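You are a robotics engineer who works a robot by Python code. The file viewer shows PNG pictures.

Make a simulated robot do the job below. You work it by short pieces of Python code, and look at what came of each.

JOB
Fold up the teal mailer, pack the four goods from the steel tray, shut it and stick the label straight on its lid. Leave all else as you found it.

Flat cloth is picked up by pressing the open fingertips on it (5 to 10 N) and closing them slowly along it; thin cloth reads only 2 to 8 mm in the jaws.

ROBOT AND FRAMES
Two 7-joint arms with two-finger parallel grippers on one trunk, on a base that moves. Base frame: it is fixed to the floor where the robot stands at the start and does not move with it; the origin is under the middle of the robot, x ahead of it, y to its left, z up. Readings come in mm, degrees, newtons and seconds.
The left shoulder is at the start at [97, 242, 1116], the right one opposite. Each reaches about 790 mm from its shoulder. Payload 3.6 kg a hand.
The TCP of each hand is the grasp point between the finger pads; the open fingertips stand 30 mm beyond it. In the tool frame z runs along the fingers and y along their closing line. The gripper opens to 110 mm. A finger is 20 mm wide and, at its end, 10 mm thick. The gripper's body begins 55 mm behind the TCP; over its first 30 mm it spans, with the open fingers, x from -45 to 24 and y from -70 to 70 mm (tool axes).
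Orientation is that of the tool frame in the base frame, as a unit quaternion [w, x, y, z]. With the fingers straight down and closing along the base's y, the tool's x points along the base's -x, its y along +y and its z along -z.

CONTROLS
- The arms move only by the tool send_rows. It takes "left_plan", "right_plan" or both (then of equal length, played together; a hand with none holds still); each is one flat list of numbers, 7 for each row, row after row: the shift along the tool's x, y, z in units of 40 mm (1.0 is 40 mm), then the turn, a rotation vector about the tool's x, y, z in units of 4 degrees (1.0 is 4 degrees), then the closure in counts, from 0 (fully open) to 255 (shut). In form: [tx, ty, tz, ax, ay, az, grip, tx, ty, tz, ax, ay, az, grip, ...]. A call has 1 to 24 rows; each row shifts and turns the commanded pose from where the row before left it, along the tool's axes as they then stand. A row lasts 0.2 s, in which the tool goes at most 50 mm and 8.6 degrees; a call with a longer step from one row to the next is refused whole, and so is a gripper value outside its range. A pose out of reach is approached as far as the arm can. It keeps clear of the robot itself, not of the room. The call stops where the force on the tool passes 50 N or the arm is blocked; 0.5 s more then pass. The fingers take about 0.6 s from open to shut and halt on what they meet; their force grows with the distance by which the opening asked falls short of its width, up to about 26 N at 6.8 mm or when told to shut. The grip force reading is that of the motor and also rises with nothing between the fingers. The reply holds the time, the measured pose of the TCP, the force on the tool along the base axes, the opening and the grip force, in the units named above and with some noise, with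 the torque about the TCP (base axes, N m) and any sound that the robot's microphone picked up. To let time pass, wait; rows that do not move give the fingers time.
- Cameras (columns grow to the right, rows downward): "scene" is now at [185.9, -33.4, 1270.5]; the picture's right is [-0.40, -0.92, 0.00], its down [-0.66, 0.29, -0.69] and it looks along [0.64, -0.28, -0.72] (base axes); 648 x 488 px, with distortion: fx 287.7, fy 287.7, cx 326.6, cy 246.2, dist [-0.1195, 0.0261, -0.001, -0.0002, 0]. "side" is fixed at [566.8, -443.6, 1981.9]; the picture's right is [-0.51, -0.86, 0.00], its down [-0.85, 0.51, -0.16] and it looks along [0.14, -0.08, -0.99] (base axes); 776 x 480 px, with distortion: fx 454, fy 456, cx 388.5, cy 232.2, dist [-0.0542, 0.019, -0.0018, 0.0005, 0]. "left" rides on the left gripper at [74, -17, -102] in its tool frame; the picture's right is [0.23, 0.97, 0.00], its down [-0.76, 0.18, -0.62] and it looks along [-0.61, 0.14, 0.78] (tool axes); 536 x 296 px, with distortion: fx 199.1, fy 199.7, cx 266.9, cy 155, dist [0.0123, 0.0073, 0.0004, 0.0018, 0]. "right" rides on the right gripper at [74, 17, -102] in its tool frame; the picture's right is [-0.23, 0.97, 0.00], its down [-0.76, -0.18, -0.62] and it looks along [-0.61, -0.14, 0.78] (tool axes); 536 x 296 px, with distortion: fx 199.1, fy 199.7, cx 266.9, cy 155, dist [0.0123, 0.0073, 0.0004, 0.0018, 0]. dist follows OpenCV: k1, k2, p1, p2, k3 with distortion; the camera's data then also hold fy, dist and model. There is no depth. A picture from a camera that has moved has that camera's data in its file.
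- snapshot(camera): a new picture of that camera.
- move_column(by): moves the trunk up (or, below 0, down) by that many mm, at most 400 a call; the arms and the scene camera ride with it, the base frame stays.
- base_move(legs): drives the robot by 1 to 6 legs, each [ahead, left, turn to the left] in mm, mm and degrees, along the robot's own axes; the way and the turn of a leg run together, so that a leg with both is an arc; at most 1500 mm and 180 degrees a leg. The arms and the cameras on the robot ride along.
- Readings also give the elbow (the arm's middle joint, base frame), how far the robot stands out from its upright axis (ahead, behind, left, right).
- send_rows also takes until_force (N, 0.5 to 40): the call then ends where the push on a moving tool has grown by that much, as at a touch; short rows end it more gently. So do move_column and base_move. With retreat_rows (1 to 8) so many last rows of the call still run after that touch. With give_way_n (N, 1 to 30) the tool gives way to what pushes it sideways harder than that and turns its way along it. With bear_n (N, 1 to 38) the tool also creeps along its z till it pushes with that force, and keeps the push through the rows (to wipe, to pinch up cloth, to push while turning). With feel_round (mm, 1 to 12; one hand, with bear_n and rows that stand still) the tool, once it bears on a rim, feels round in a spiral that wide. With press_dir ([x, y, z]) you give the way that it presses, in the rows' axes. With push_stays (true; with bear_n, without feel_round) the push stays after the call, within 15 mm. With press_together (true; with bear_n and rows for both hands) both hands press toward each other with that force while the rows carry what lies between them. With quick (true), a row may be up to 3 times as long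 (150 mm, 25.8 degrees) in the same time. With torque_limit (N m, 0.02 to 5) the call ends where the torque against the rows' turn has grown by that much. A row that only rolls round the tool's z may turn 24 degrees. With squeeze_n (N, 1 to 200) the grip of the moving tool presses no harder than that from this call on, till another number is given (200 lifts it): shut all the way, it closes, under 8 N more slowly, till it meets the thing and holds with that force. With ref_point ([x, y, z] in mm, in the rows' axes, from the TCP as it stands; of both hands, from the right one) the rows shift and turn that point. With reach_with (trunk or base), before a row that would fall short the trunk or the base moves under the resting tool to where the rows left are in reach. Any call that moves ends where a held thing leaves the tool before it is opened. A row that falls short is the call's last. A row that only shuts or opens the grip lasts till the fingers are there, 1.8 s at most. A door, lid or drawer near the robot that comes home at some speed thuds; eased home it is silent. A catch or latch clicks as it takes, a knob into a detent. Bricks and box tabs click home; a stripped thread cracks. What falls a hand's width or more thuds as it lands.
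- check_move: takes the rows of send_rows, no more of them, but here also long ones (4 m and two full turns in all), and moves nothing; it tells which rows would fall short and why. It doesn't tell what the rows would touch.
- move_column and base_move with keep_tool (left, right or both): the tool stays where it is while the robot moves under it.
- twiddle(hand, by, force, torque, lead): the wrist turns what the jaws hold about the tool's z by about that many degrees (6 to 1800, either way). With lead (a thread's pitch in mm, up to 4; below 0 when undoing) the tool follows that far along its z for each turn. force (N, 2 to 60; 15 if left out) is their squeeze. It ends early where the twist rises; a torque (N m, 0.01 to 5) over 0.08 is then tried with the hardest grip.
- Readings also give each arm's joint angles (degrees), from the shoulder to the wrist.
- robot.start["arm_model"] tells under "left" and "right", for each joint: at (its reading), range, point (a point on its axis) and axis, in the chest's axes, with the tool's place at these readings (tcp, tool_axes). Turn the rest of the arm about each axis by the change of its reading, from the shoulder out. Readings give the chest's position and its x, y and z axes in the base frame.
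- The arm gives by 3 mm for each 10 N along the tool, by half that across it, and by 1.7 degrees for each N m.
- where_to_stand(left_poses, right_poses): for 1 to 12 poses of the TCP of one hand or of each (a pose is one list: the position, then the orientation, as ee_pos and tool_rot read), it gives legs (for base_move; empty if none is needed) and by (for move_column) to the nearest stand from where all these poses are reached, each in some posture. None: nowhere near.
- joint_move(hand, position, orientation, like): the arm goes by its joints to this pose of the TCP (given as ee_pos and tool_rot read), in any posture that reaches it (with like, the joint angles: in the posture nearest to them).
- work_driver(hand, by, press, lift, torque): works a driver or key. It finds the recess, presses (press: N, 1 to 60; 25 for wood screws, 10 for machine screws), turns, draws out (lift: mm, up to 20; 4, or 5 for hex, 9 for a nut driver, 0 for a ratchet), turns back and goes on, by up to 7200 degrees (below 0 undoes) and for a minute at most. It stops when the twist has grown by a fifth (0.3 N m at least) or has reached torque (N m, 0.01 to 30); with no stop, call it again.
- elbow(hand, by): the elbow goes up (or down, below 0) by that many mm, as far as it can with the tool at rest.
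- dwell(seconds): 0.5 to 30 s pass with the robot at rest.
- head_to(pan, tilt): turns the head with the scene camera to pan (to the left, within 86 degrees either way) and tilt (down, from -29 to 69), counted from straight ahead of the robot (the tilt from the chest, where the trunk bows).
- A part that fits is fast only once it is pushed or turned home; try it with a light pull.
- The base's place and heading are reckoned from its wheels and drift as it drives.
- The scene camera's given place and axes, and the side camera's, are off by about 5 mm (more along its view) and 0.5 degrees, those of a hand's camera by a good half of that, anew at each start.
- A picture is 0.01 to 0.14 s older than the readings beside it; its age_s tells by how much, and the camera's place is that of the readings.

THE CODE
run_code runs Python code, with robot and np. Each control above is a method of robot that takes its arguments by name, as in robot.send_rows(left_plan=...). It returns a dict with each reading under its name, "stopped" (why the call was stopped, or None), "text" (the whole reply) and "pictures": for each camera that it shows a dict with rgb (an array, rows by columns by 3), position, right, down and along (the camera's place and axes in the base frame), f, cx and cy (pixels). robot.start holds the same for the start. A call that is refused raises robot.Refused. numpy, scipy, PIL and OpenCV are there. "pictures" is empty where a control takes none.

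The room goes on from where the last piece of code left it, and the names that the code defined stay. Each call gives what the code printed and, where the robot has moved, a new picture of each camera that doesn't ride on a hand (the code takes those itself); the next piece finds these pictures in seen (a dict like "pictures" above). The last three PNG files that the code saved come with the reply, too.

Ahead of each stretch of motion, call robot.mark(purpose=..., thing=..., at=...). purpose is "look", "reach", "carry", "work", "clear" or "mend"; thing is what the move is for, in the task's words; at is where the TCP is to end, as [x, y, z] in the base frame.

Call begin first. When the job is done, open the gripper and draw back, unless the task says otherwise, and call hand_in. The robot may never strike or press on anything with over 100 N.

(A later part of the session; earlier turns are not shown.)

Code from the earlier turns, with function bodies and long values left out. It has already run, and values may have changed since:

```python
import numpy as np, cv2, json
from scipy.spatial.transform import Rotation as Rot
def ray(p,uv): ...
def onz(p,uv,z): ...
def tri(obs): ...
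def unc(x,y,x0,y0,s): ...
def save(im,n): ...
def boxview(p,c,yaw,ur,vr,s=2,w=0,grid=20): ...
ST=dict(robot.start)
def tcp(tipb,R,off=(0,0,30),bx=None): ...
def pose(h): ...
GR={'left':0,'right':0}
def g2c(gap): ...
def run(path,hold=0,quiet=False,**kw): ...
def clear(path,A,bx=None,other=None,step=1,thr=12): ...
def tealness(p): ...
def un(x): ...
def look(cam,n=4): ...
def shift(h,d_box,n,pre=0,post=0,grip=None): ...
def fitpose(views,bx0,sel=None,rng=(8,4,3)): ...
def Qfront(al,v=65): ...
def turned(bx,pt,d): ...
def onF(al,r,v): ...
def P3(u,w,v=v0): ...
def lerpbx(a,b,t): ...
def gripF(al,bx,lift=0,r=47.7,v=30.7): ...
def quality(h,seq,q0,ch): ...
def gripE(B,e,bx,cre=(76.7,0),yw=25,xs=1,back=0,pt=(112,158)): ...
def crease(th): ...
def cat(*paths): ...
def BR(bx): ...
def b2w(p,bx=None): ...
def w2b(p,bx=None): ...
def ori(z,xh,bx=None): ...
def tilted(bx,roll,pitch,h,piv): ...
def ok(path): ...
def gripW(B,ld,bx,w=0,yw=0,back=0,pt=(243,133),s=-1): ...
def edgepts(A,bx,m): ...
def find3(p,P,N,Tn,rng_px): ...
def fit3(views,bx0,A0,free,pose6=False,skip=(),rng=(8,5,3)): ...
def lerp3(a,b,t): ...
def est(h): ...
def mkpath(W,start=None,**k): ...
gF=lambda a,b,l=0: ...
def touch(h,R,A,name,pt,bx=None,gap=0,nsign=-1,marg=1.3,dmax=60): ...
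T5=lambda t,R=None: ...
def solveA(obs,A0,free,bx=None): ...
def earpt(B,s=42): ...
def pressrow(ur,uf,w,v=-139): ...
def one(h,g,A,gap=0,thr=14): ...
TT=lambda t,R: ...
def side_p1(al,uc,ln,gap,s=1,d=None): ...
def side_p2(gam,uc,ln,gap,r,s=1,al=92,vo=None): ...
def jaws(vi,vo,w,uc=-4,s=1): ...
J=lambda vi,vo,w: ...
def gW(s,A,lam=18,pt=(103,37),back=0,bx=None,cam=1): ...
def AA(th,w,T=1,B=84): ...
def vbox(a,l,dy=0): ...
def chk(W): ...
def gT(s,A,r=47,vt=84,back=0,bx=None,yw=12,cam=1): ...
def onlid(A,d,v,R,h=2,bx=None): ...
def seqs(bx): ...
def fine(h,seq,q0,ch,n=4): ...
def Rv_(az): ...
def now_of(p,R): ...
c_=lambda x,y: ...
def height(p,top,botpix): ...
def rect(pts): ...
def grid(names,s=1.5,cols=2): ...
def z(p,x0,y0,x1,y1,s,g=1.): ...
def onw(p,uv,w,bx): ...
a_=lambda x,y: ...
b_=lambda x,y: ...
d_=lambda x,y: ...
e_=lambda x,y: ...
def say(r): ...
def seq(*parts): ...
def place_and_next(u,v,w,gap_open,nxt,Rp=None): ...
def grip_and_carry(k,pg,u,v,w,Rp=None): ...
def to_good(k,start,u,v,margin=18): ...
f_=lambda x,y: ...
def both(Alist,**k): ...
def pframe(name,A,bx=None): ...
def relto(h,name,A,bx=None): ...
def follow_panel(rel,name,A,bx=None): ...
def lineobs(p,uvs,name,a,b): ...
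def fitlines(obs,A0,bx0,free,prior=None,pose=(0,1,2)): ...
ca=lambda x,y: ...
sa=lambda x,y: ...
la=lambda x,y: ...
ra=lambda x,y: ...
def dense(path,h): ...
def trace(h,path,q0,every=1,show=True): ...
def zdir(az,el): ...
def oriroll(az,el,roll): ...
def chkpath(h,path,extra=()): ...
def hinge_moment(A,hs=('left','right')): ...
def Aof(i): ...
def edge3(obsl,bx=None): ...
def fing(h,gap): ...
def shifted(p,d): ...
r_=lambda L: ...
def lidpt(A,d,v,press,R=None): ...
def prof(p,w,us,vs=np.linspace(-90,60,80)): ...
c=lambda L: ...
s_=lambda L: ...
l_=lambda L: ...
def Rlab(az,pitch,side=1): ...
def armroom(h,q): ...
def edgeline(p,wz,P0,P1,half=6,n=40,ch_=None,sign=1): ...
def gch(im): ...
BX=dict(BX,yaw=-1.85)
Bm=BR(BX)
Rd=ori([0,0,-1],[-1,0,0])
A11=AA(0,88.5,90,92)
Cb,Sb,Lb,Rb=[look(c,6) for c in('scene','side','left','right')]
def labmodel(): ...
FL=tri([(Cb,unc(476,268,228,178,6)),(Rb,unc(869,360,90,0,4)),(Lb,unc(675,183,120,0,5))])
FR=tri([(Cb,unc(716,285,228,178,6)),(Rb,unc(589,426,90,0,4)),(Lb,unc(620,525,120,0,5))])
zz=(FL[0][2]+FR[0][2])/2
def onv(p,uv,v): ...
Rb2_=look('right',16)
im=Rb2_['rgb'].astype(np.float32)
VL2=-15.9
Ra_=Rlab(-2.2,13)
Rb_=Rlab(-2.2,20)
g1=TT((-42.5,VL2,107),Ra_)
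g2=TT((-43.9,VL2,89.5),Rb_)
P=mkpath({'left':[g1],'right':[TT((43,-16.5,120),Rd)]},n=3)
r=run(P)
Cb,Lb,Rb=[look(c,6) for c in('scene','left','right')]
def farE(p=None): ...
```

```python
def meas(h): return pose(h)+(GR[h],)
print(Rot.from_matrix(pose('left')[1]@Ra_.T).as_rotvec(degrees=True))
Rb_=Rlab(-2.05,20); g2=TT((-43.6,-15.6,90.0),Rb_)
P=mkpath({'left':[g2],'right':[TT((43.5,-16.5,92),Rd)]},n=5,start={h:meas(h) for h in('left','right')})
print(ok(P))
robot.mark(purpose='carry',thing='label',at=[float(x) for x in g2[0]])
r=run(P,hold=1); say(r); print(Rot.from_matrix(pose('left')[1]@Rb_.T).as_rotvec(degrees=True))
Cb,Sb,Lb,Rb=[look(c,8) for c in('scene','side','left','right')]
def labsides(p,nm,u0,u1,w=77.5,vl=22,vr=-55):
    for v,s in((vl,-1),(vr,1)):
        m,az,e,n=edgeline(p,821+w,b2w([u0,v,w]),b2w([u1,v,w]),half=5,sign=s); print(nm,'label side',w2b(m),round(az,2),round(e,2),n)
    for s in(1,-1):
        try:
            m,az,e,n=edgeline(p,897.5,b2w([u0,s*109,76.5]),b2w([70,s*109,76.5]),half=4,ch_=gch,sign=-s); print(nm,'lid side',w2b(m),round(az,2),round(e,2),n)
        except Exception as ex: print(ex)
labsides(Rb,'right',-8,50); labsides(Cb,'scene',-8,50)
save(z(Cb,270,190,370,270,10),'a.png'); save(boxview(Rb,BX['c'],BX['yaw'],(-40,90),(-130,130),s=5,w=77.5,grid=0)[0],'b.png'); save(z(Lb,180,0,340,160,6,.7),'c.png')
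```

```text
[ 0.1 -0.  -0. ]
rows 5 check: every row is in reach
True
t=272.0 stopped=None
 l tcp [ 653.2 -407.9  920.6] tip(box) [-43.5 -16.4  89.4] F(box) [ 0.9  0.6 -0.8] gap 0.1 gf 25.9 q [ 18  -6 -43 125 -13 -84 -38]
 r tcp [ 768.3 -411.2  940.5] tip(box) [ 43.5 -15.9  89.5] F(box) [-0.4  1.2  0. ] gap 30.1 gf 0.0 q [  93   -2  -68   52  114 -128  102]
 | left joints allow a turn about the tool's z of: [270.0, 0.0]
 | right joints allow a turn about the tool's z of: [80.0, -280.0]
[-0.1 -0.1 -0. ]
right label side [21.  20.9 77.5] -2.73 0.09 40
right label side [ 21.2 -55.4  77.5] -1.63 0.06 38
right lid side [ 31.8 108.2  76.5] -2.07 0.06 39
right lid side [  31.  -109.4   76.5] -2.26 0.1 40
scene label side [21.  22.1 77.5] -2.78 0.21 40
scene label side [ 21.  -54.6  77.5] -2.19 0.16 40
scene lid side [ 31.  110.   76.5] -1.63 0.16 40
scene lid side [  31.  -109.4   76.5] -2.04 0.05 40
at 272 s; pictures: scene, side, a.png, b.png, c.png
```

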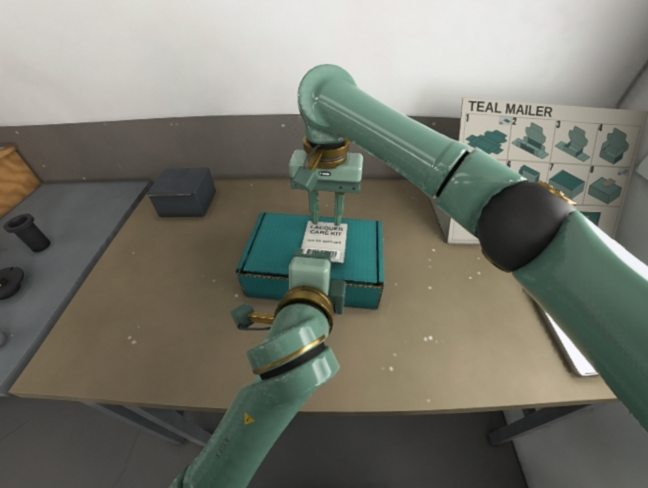

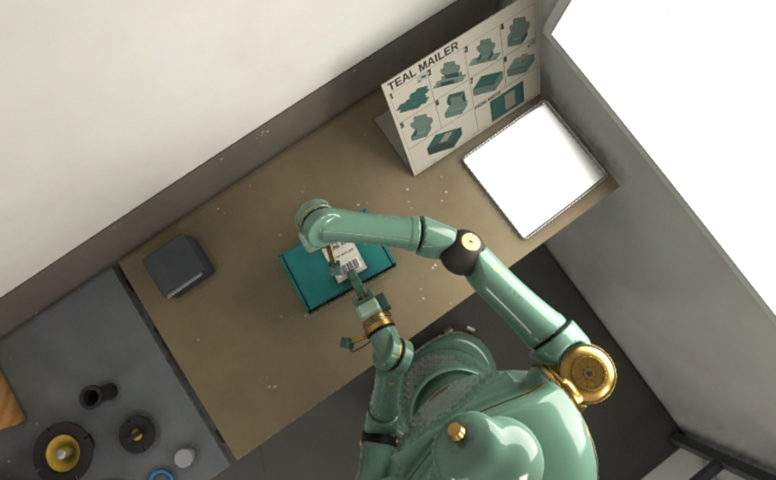

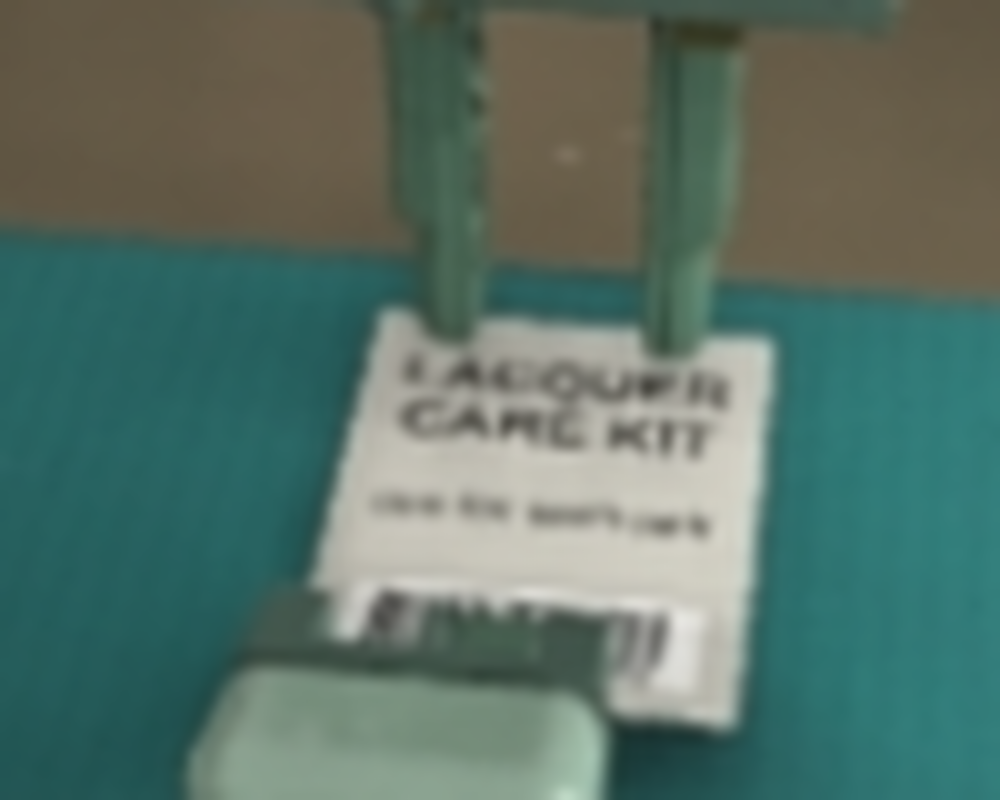

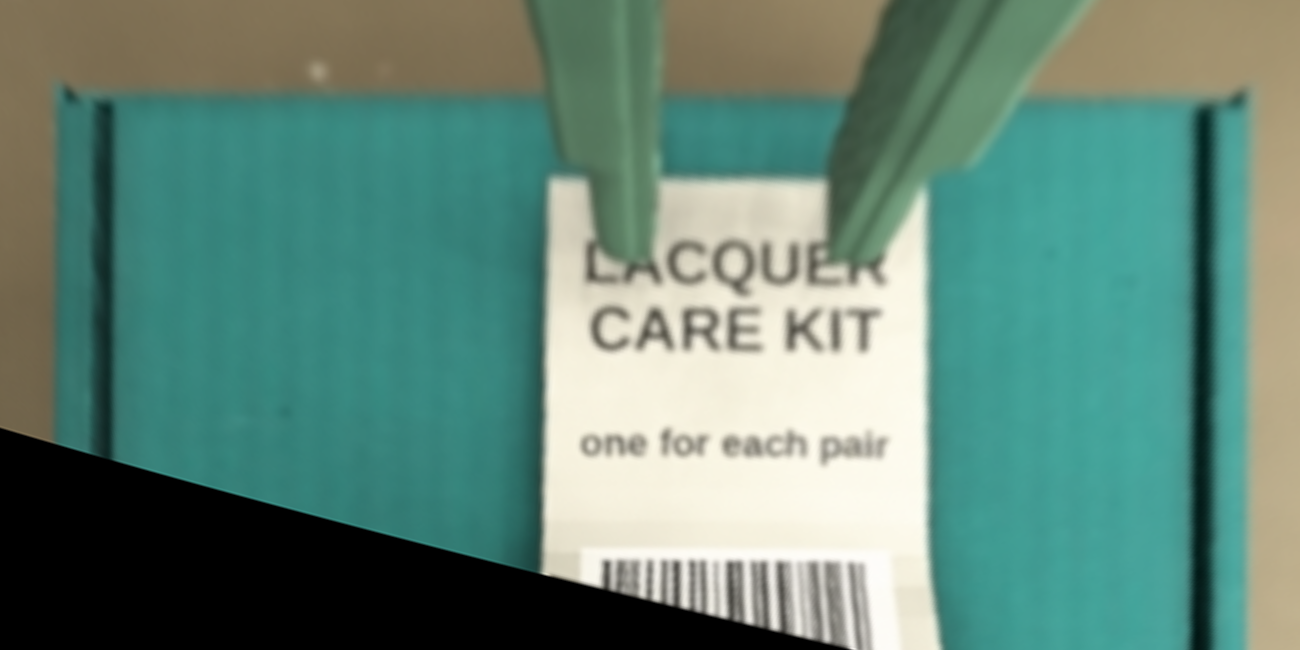

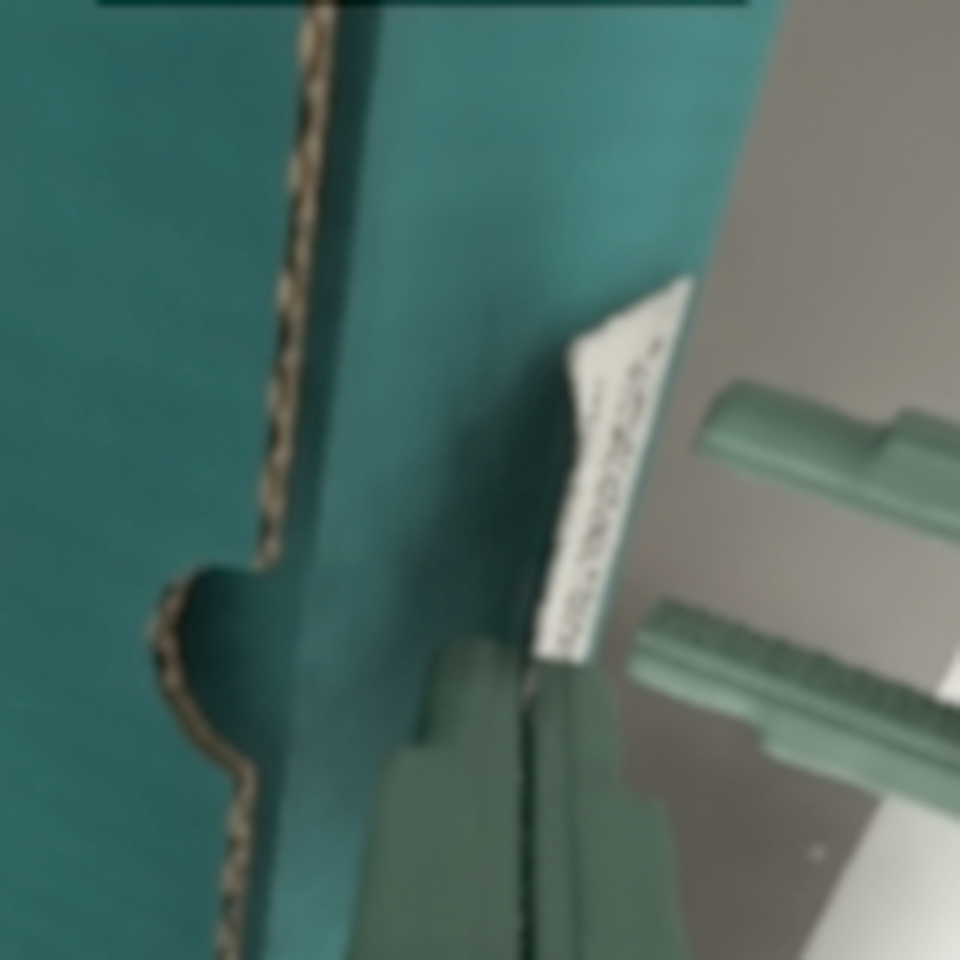

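```python
pr,Rr_=pose('right'); tgt=tcp((43.5,-16.6,73.3),Rd)
P=mkpath({'right':[(tgt,Rd)]},n=4,start={'right':meas('right')},ease=False)
robot.mark(purpose='work',thing='label',at=[float(x) for x in tgt])
r=run(P,hold=3,until_force=22); say(r)
Lb,Rb=[look(c,6) for c in('left','right')]
save(boxview(Rb,BX['c'],BX['yaw'],(-40,90),(-130,130),s=5,w=77,grid=0)[0],'b.png'); save(z(Lb,180,0,340,160,6,.7),'c.png')
# the left hand's way out
pl,Rl=pose('left'); go=g2c(6)
o1=pl+[0,0,3.2]; o2=o1-24*Rl[:,2]
for tip,az,pit in[((-75,90,125),-5,15),((-70,110,125),0,10),((-60,170,130),0,10),((-75,190,140),-15,10)]:
    Pq=mkpath({'left':[(o1,Rl),(o2,Rl),TT(tip,Rlab(az,pit))]},start={'left':meas('left')})
    print(tip,ok(Pq),trace('left',Pq,np.array(ST['left_joint angles']),show=False))
```

```text
t=273.6 stopped=None
 l tcp [ 653.  -408.1  920.6] tip(box) [-43.7 -16.6  89.4] F(box) [ 2.2 -0.1  0.3] gap 0.1 gf 25.8 q [ 18  -6 -43 125 -13 -84 -38]
 r tcp [ 768.6 -413.   928.9] tip(box) [ 43.9 -17.7  77.9] F(box) [-1.1 -1.   4.9] gap 30.1 gf 0.0 q [  92   -2  -68   52  112 -126  100]
 | left_mean force: [1.83, 0.31, -0.63]
 | right_mean force: [-0.77, -1.2, 5.48]
 | right joints allow a turn about the tool's z of: [80.0, -270.0]
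rows 4 check: every row is in reach
(-75, 90, 125) True (np.float64(8.7), np.float64(2.0), 812, 10, array([ 17.6,  18.8, -35.4, 142. ,   4.6, -84.8, -32.9]))
rows 5 check: every row is in reach
(-70, 110, 125) True (np.float64(0.0), np.float64(2.8), 812, 9, array([ 16.3,  21.7, -36.9, 141.2,  -7. , -79.2, -26.7]))
rows 7 check: every row is in reach
(-60, 170, 130) True (np.float64(0.0), np.float64(2.1), 813, 9, array([ 15.1,  32.2, -26.5, 141.9,   2.5, -73.1, -26. ]))
rows 8 check: left hand would fall short: row 6, 7, 8 (row 6: joint 4 at its end (1 is at the shoulder); short by 20.0 mm and 1.0 degrees; another posture of the arm reaches the last pose; with reach_with the robot looks for a place from which the rows are in reach)
(-75, 190, 140) False (np.float64(20.4), np.float64(2.0), 813, 13, array([  7.8,  51.8, -13.9, 142. ,  16.9, -48.6, -32.1]))
at 274 s; pictures: scene, side, b.png, c.png
```

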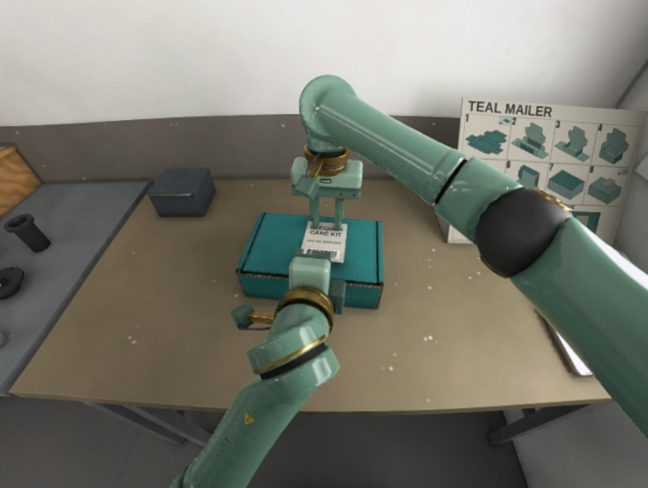

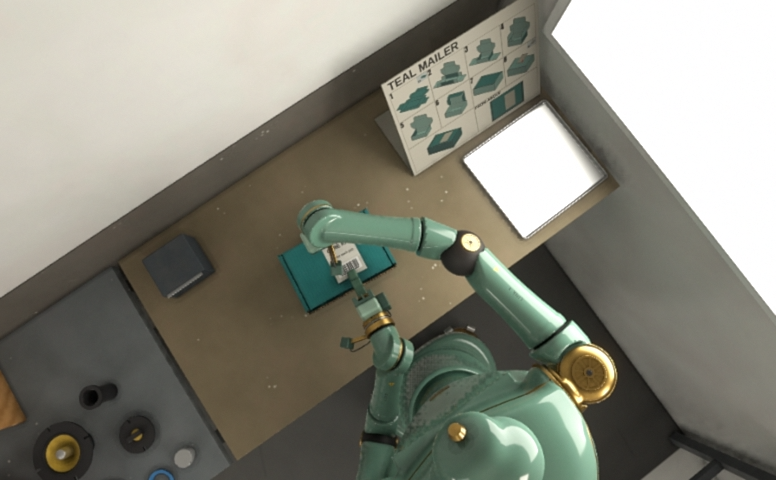

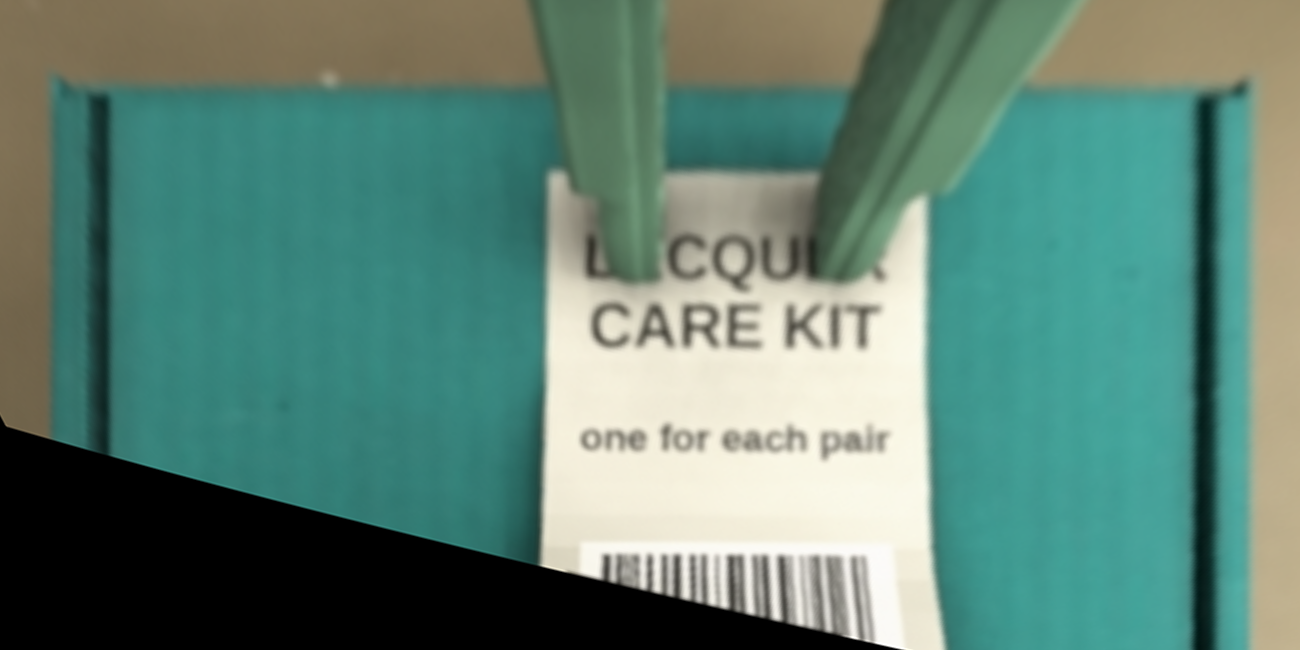

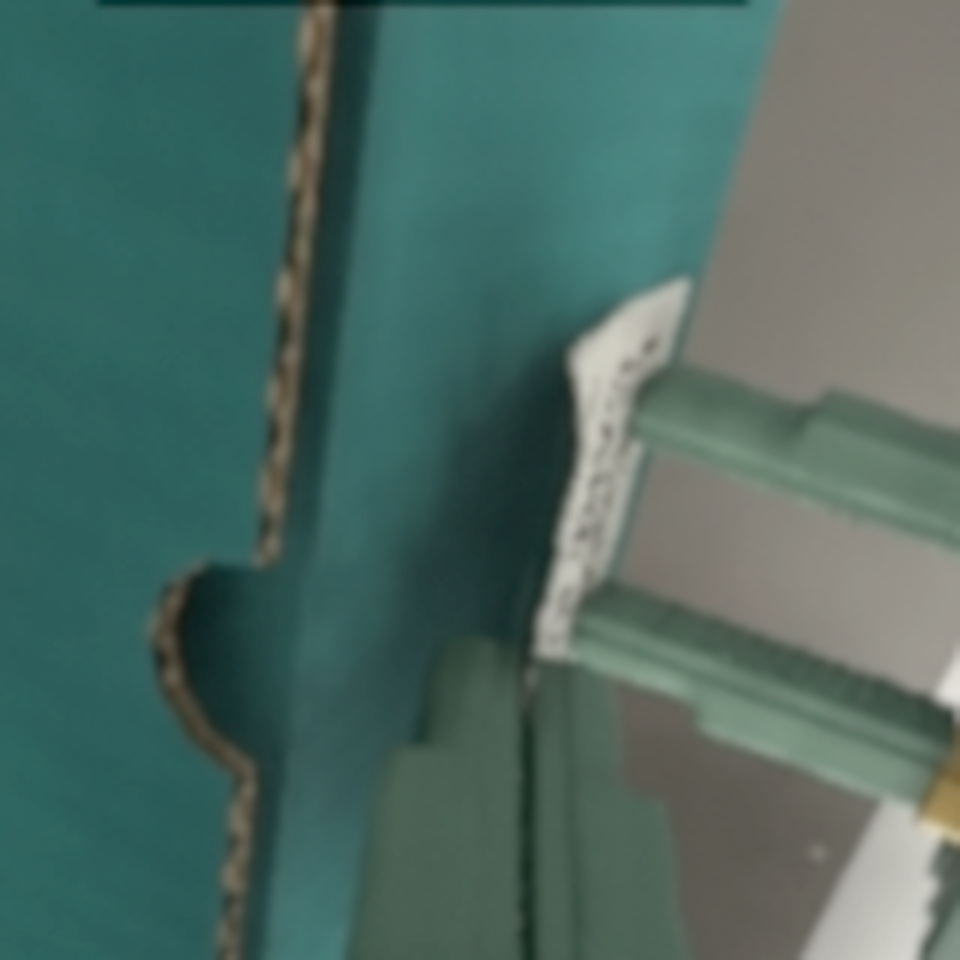

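```python
pl,Rl,_=est('left'); pr,Rr_,_=est('right'); go=g2c(6)
print(w2b(pr+30*Rr_[:,2]))
r1=pr+[0,0,-2.2]; o1=pl+[0,0,3.0]+Bm@[1,0,0]; o2=o1-24*Rl[:,2]+[0,0,-2]
P=seq(({'left':[(pl,Rl)],'right':[(r1,Rr_)]},dict(n=2,ease=False)),
      ({'left':[(o1,Rl,go)],'right':[(r1,Rr_)]},dict(n=2,ease=False)),
      ({'left':[(o1,Rl,go)],'right':[(r1,Rr_)]},dict(n=1,ease=False)),
      ({'left':[(o2,Rl,go)],'right':[(r1,Rr_)]},dict(n=4)))
print(ok(P))
robot.mark(purpose='clear',thing='label',at=[float(x) for x in o2])
r=run(P); say(r)
Cb,Lb,Rb=[look(c,6) for c in('scene','left','right')]
save(z(Cb,270,190,370,290,9),'a.png'); save(boxview(Rb,BX['c'],BX['yaw'],(-40,90),(-130,130),s=5,w=77,grid=0)[0],'b.png'); save(z(Lb,180,0,340,160,6,.7),'c.png')
```

```text
[ 44.1 -17.6  76.4]
rows 9 check: every row is in reach
True
t=276.4 stopped=None
 l tcp [ 630.8 -406.6  930.6] tip(box) [-65.9 -15.9  99.4] F(box) [ 0.4 -0.3  0.5] gap 6.2 gf 0.1 q [ 16  -5 -46 129 -13 -88 -37]
 r tcp [ 768.1 -412.8  928.4] tip(box) [ 43.5 -17.6  77.4] F(box) [-1.3 -1.7 11.1] gap 30.1 gf 0.0 q [  92   -2  -68   52  112 -126  100]
 | left joints allow a turn about the tool's z of: [280.0, 0.0]
 | right joints allow a turn about the tool's z of: [80.0, -270.0]
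at 276 s; pictures: scene, side, a.png, b.png, c.png
```

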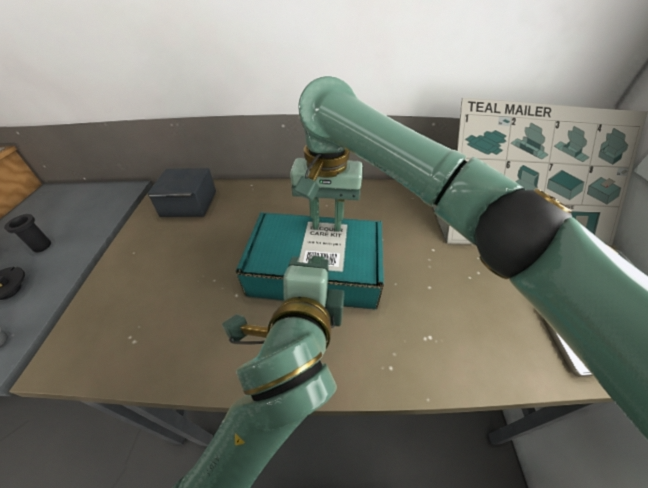

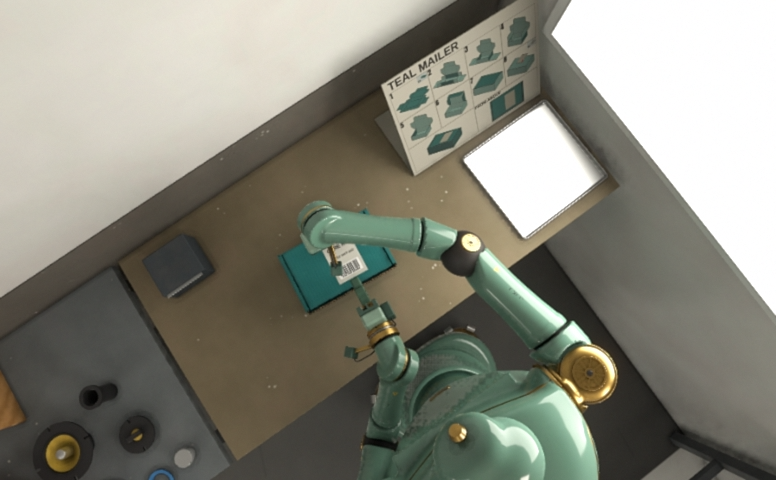

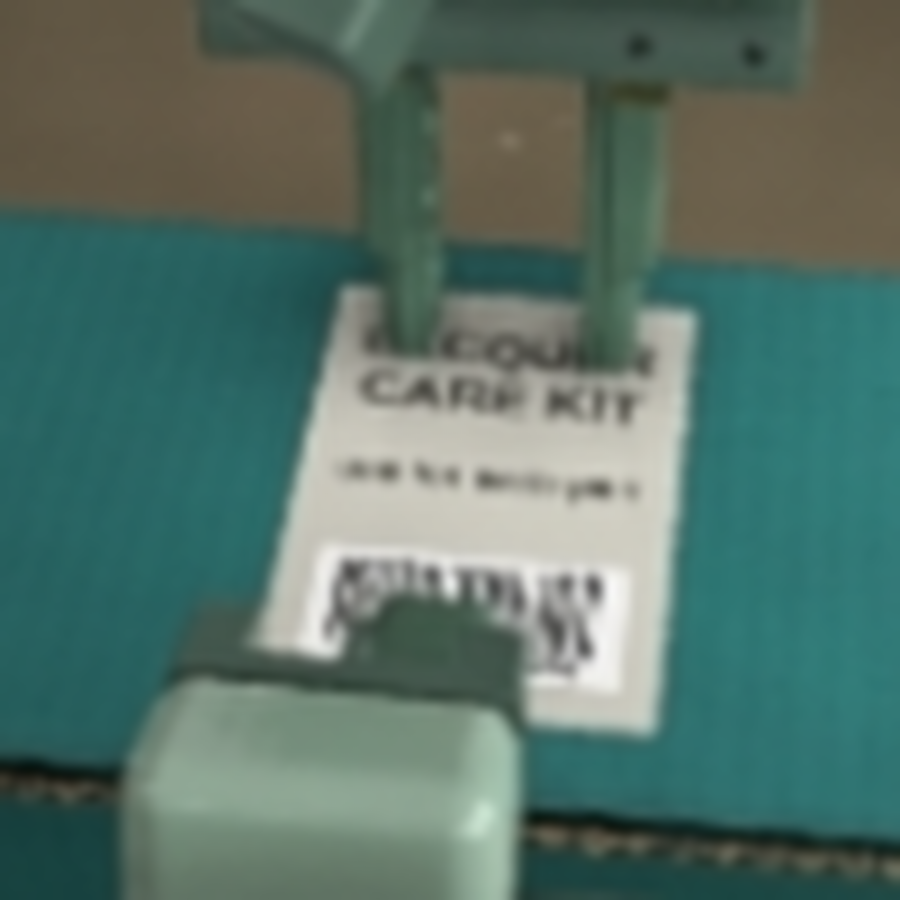

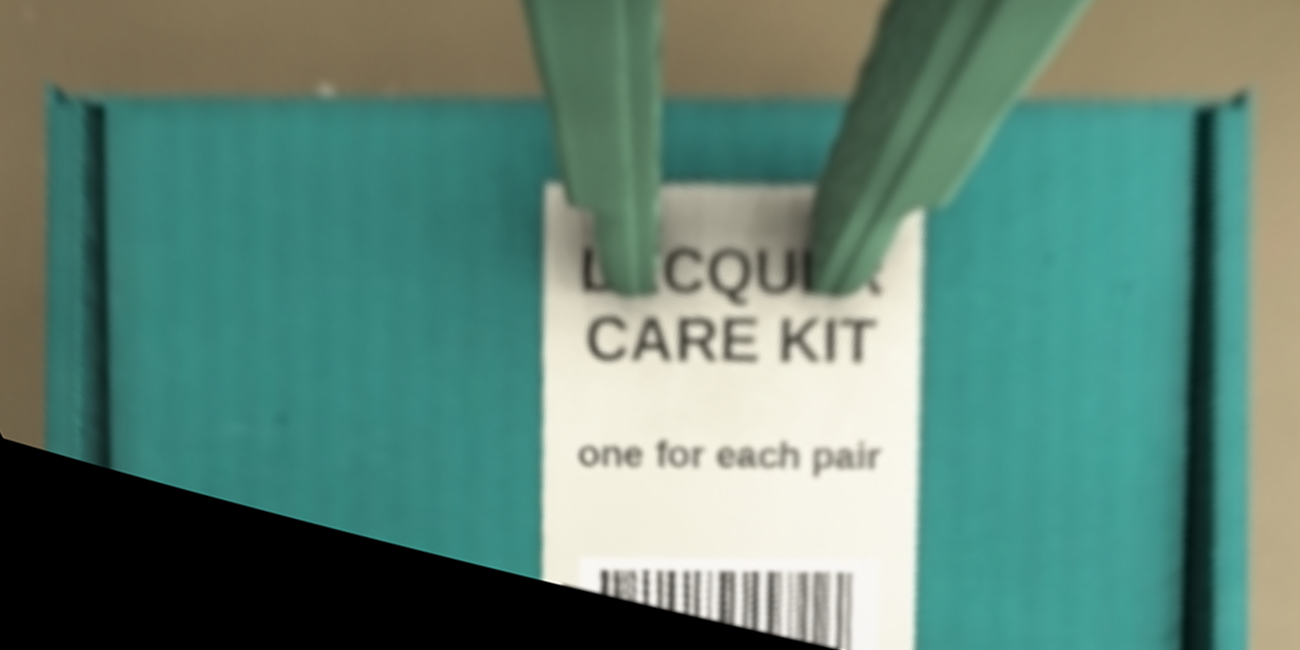

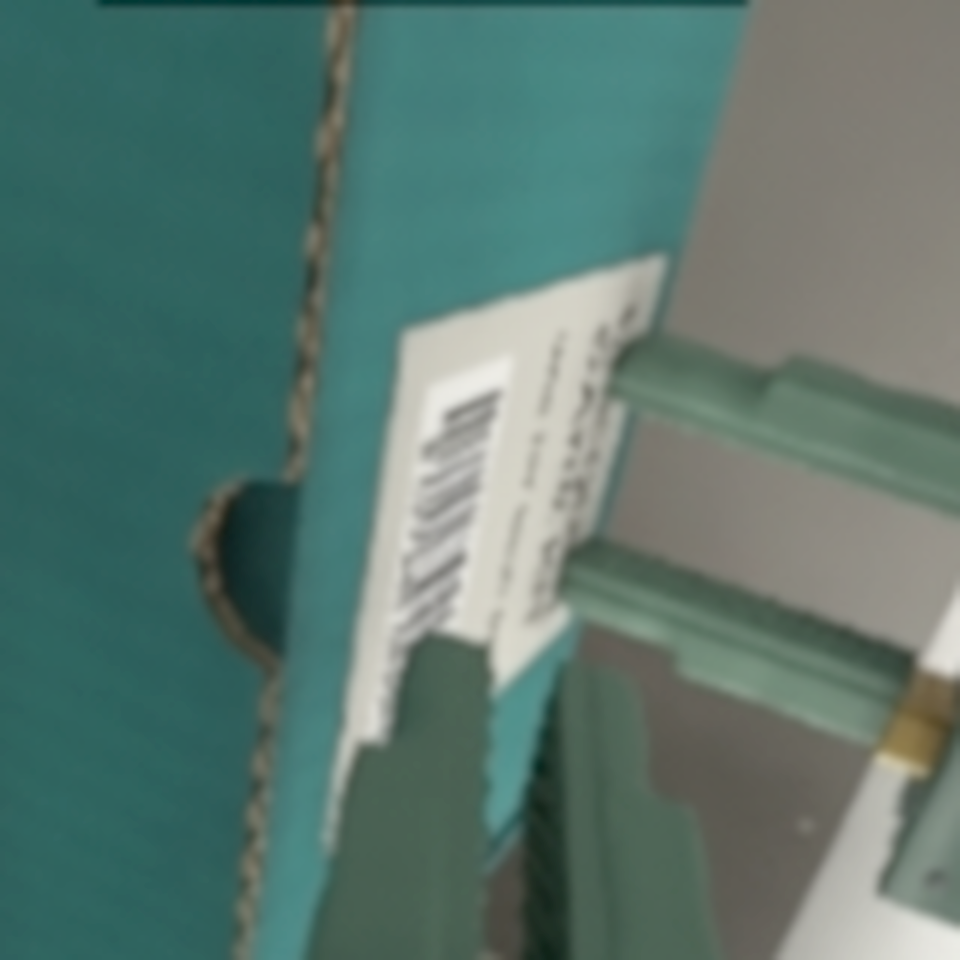

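```python
def dab(u0,u1,wc):
    k=dict(n=1,ease=False)
    return [({'right':[TT((u0,-16.8,83.5),Rd)]},k),({'right':[TT((u1,-16.8,84),Rd)]},k),({'right':[TT((u1,-16.8,wc+1.5),Rd)]},k),({'right':[TT((u1,-16.8,wc-3.5),Rd)]},k),({'right':[TT((u1,-16.8,wc-3.5),Rd)]},dict(n=2,ease=False))]
PR=seq(*(dab(43.8,21,76.6)+dab(21,-1.6,75.8)))
LEND=TT((-25,225,160),Rlab(-3,14))
PL=mkpath({'left':[TT((-64,85,122),Rlab(-2,15))+(g2c(40),),LEND+(g2c(70),)]},n=12)
P=dict(PR,**PL); print([len(P[h][0]) for h in P],ok(P)); clear(P,A11,thr=14)
print(trace('left',PL,np.array(ST['left_joint angles']),show=False))
```

```text
rows 12 check: every row is in reach
[13, 13] True
near: {('l', 'fing', 'lid'): (12.4, 0), ('l', 'fing', 'T'): (13.6, 0), ('r', 'fing', 'lid'): (0.3, 10), 'hands': (56.6, 3)}
(np.float64(2.7), np.float64(2.0), 812, 5, array([ 22.3,  39.3, -13.9, 137.4,  28.3, -72.3, -34. ]))
at 276 s; pictures: scene, side
```

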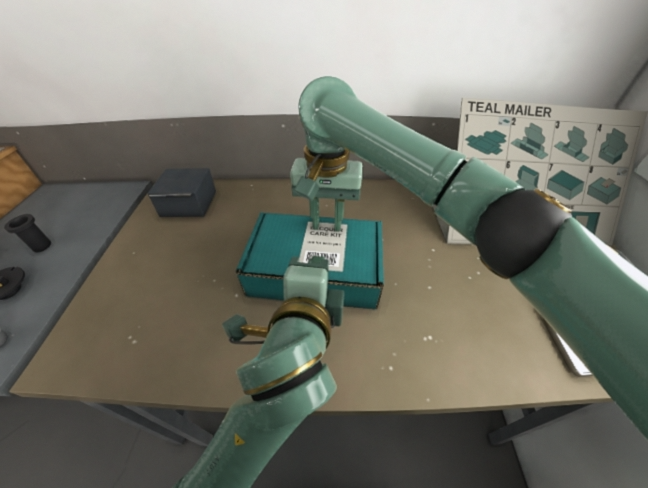

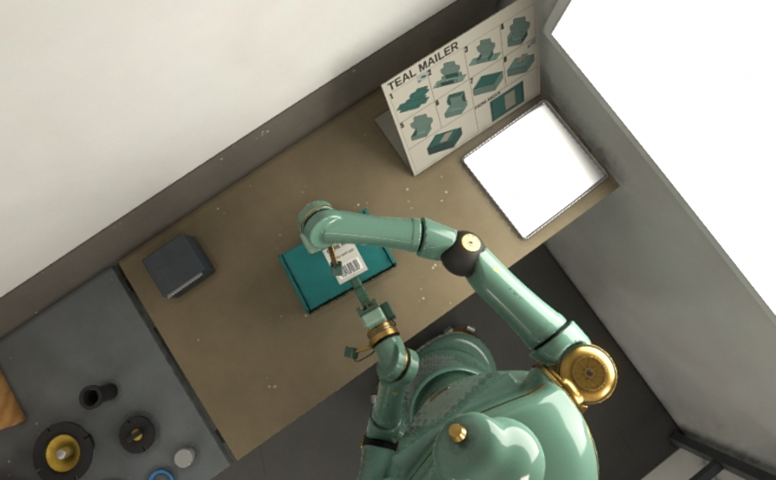

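```python
PL=mkpath({'left':[TT((-64,85,122),Rlab(-2,15))+(g2c(30),),LEND+(0,)]},n=12)
P=dict(PR,**PL); clear(P,A11,thr=14)
robot.mark(purpose='work',thing='label',at=[float(x) for x in PR['right'][0][-1]])
r=run(P); say(r)
Cb,Rb=[look(c,6) for c in('scene','right')]
save(z(Cb,228,190,406,316,6),'a.png'); save(z(Rb,0,0,536,200,3),'b.png')
```

```text
near: {('l', 'fing', 'lid'): (12.4, 0), ('l', 'fing', 'T'): (13.6, 0), ('r', 'fing', 'lid'): (0.3, 10), 'hands': (56.6, 3)}
t=279.4 stopped=None
 l tcp [ 677.5 -168.2  987.7] tip(box) [-26.  223.5 159.4] F(box) [-0.7 -0.5  0. ] gap 109.9 gf 0.0 q [ 20  31  -8 138  32 -75 -44]
 r tcp [ 723.7 -410.7  926.9] tip(box) [ -1.3 -16.8  75.9] F(box) [ 0.6 -0.1  9.2] gap 30.1 gf 0.5 q [  90    4  -71   69  118 -128  113]
 | left joints allow a turn about the tool's z of: [180.0, -90.0]
 | right joints allow a turn about the tool's z of: [100.0, -300.0]
at 279 s; pictures: scene, side, a.png, b.png
```

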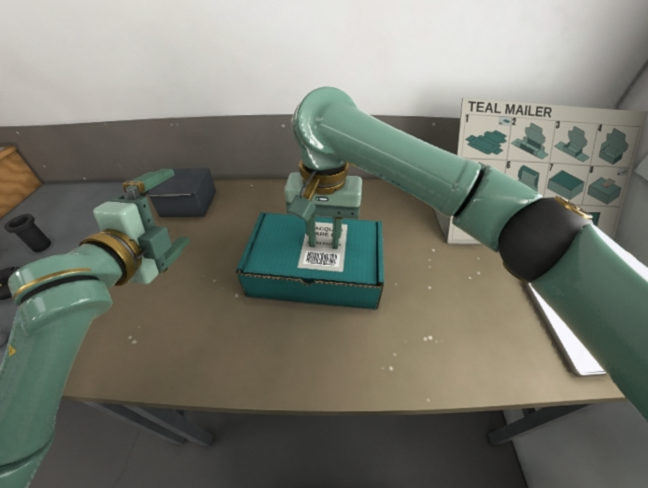

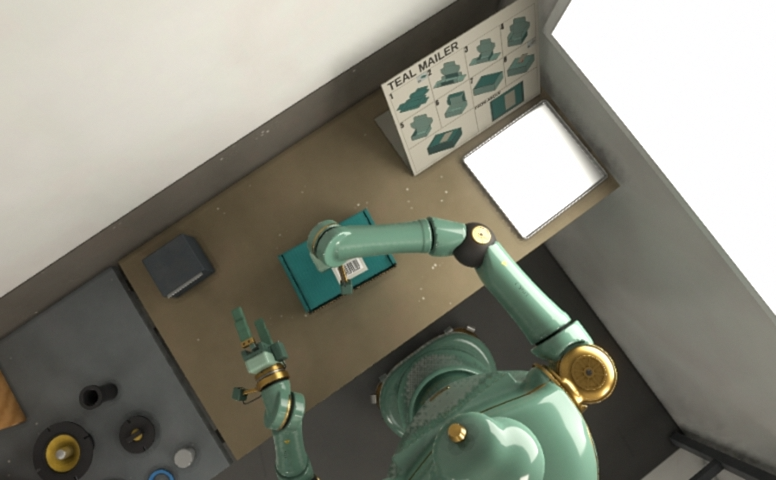

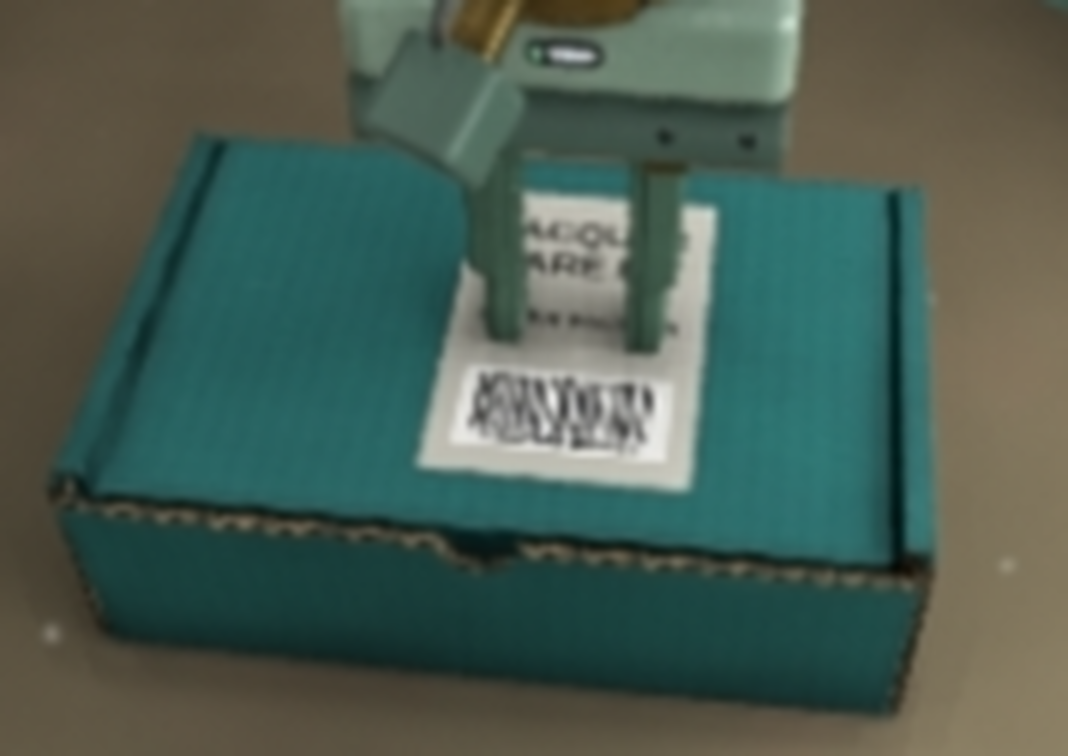

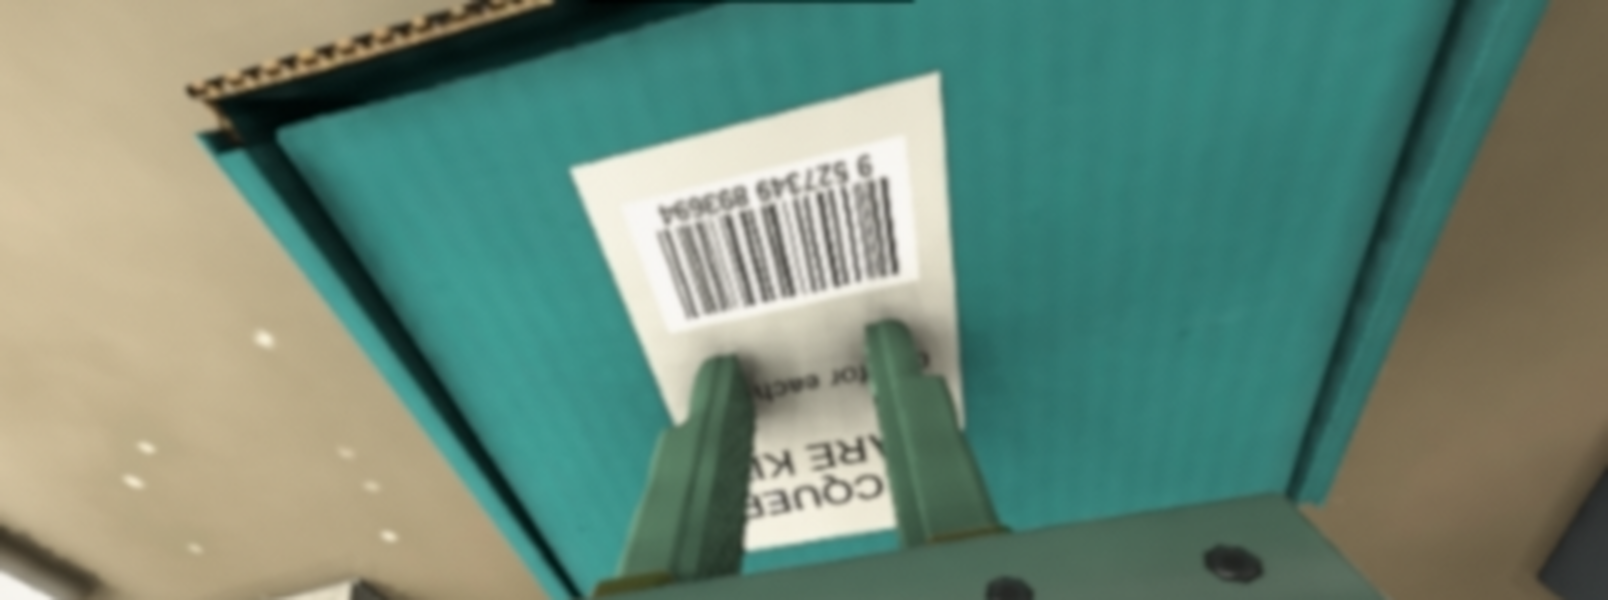

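```python
P=seq(*(dab(-1.6,-24.3,74.3)+dab(-24.3,-47,73.3)))
print(ok(P))
robot.mark(purpose='work',thing='label',at=[float(x) for x in P['right'][0][-1]])
r=run(P,hold=1); say(r)
Cb,Rb=[look(c,6) for c in('scene','right')]
save(z(Cb,228,190,406,316,6),'a.png'); save(z(Rb,0,0,536,200,3),'b.png')
```

```text
rows 12 check: every row is in reach
True
t=282.0 stopped=None
 l tcp [ 677.3 -168.7  987.6] tip(box) [-26.2 222.9 159.3] F(box) [-0.1  0.1  0. ] gap 109.9 gf 0.2 q [ 20  31  -8 138  32 -75 -44]
 r tcp [ 678.4 -408.9  924.4] tip(box) [-46.3 -16.4  73.4] F(box) [ 0.9 -4.4 14.6] gap 30.0 gf 0.1 q [  90    7  -75   82  121 -127  124]
 | left_mean force: [0.2, 0.31, -0.01]
 | right_mean force: [1.14, -3.52, 14.69]
 | right joints allow a turn about the tool's z of: [90.0, -310.0]
at 282 s; pictures: scene, side, a.png, b.png
```

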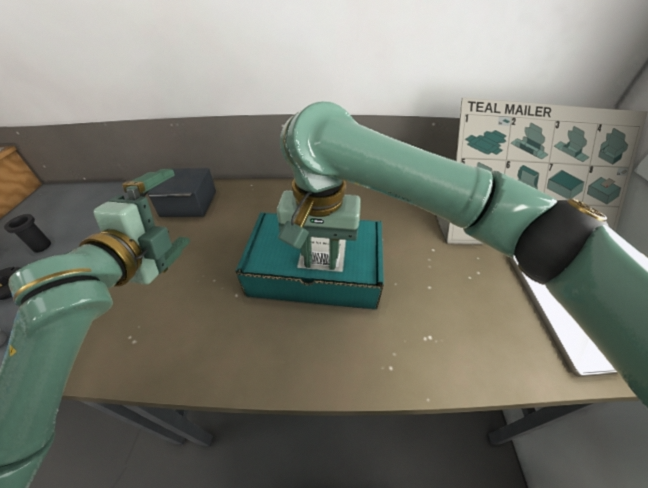

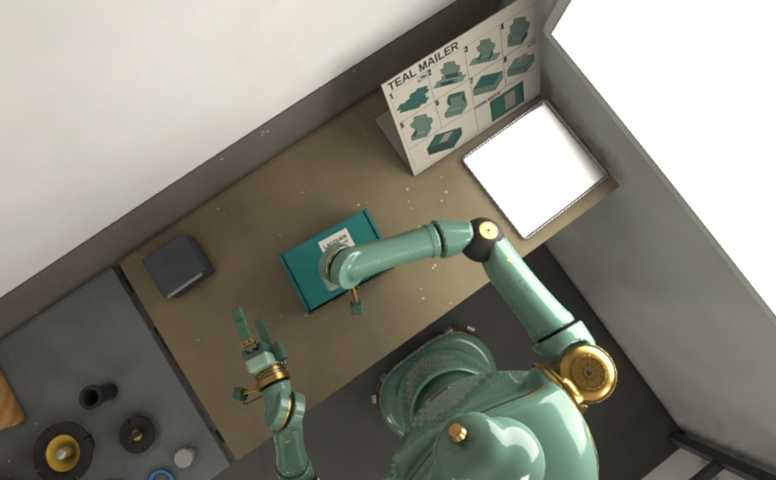

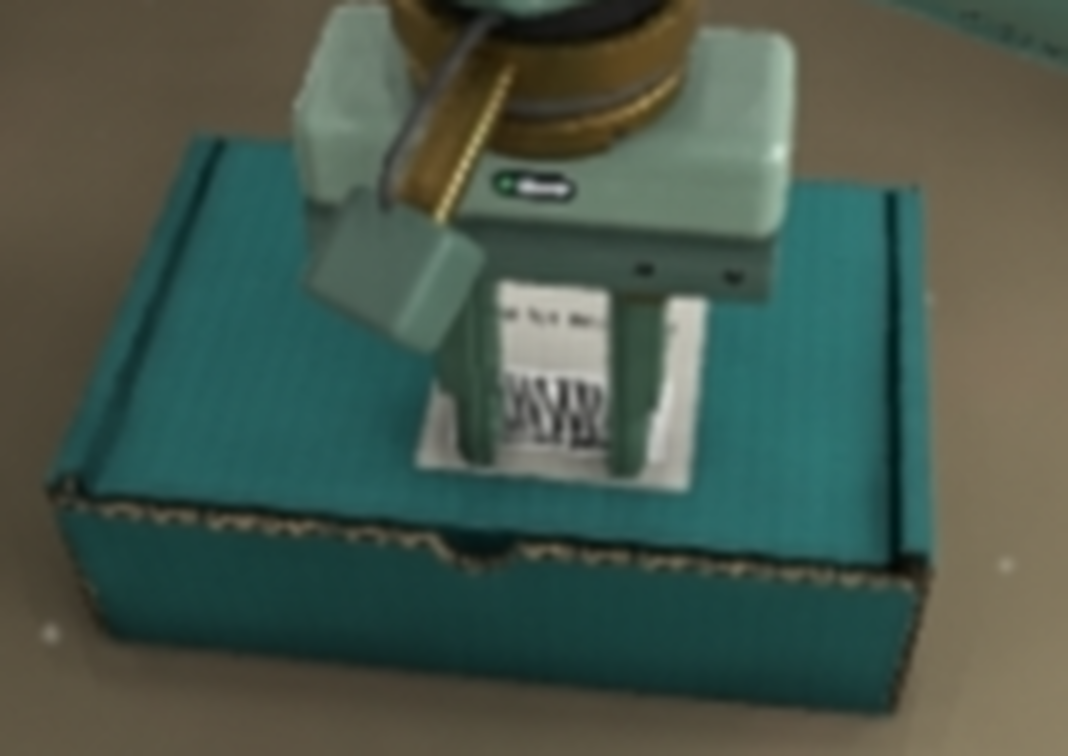

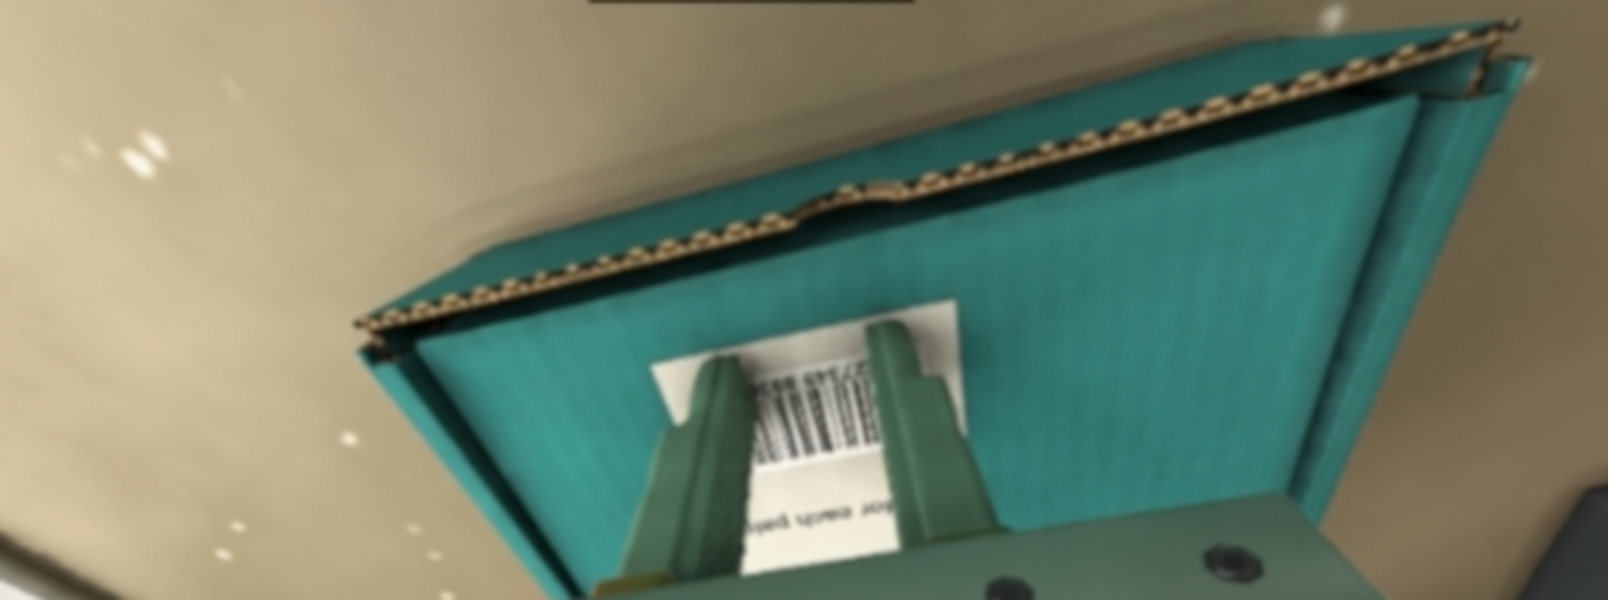

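```python
REND=TT((-85,-200,190),Rd)
P=mkpath({'right':[TT((-47,-17,105),Rd),TT((-58,-70,165),Rd)+(g2c(70),),REND+(0,)]})
print(ok(P)); clear(P,A11,thr=14)
robot.mark(purpose='clear',thing='teal mailer',at=[float(x) for x in REND[0]])
r=run(P); say(r)
Cb,Sb,Lb,Rb=[look(c,12) for c in('scene','side','left','right')]
save(z(Cb,228,190,406,316,6),'a.png'); save(boxview(Sb,BX['c'],BX['yaw'],(-100,100),(-140,140),s=4,w=75.5,grid=0)[0],'b.png'); save(np.vstack([z(Rb,0,0,536,296,2),z(Lb,0,0,536,296,2)]),'c.png')
```

```text
rows 8 check: every row is in reach
True
near: {('r', 'fing', 'lid'): (0.1, 0)}
t=284.2 stopped=None
 l tcp [ 679.3 -167.1  987.7] tip(box) [-24.3 224.6 159.4] F(box) [-0.4  0.6  0.5] gap 109.9 gf 0.0 q [ 20  31  -8 138  31 -75 -44]
 r tcp [ 635.6 -591.3 1041. ] tip(box) [ -83.6 -200.2  190. ] F(box) [ 0.3  0.4 -0.6] gap 110.2 gf 0.2 q [ 106   41  -74  111  151 -136  129]
 | right joints allow a turn about the tool's z of: [100.0, -320.0]
at 284 s; pictures: scene, side, a.png, b.png, c.png
```

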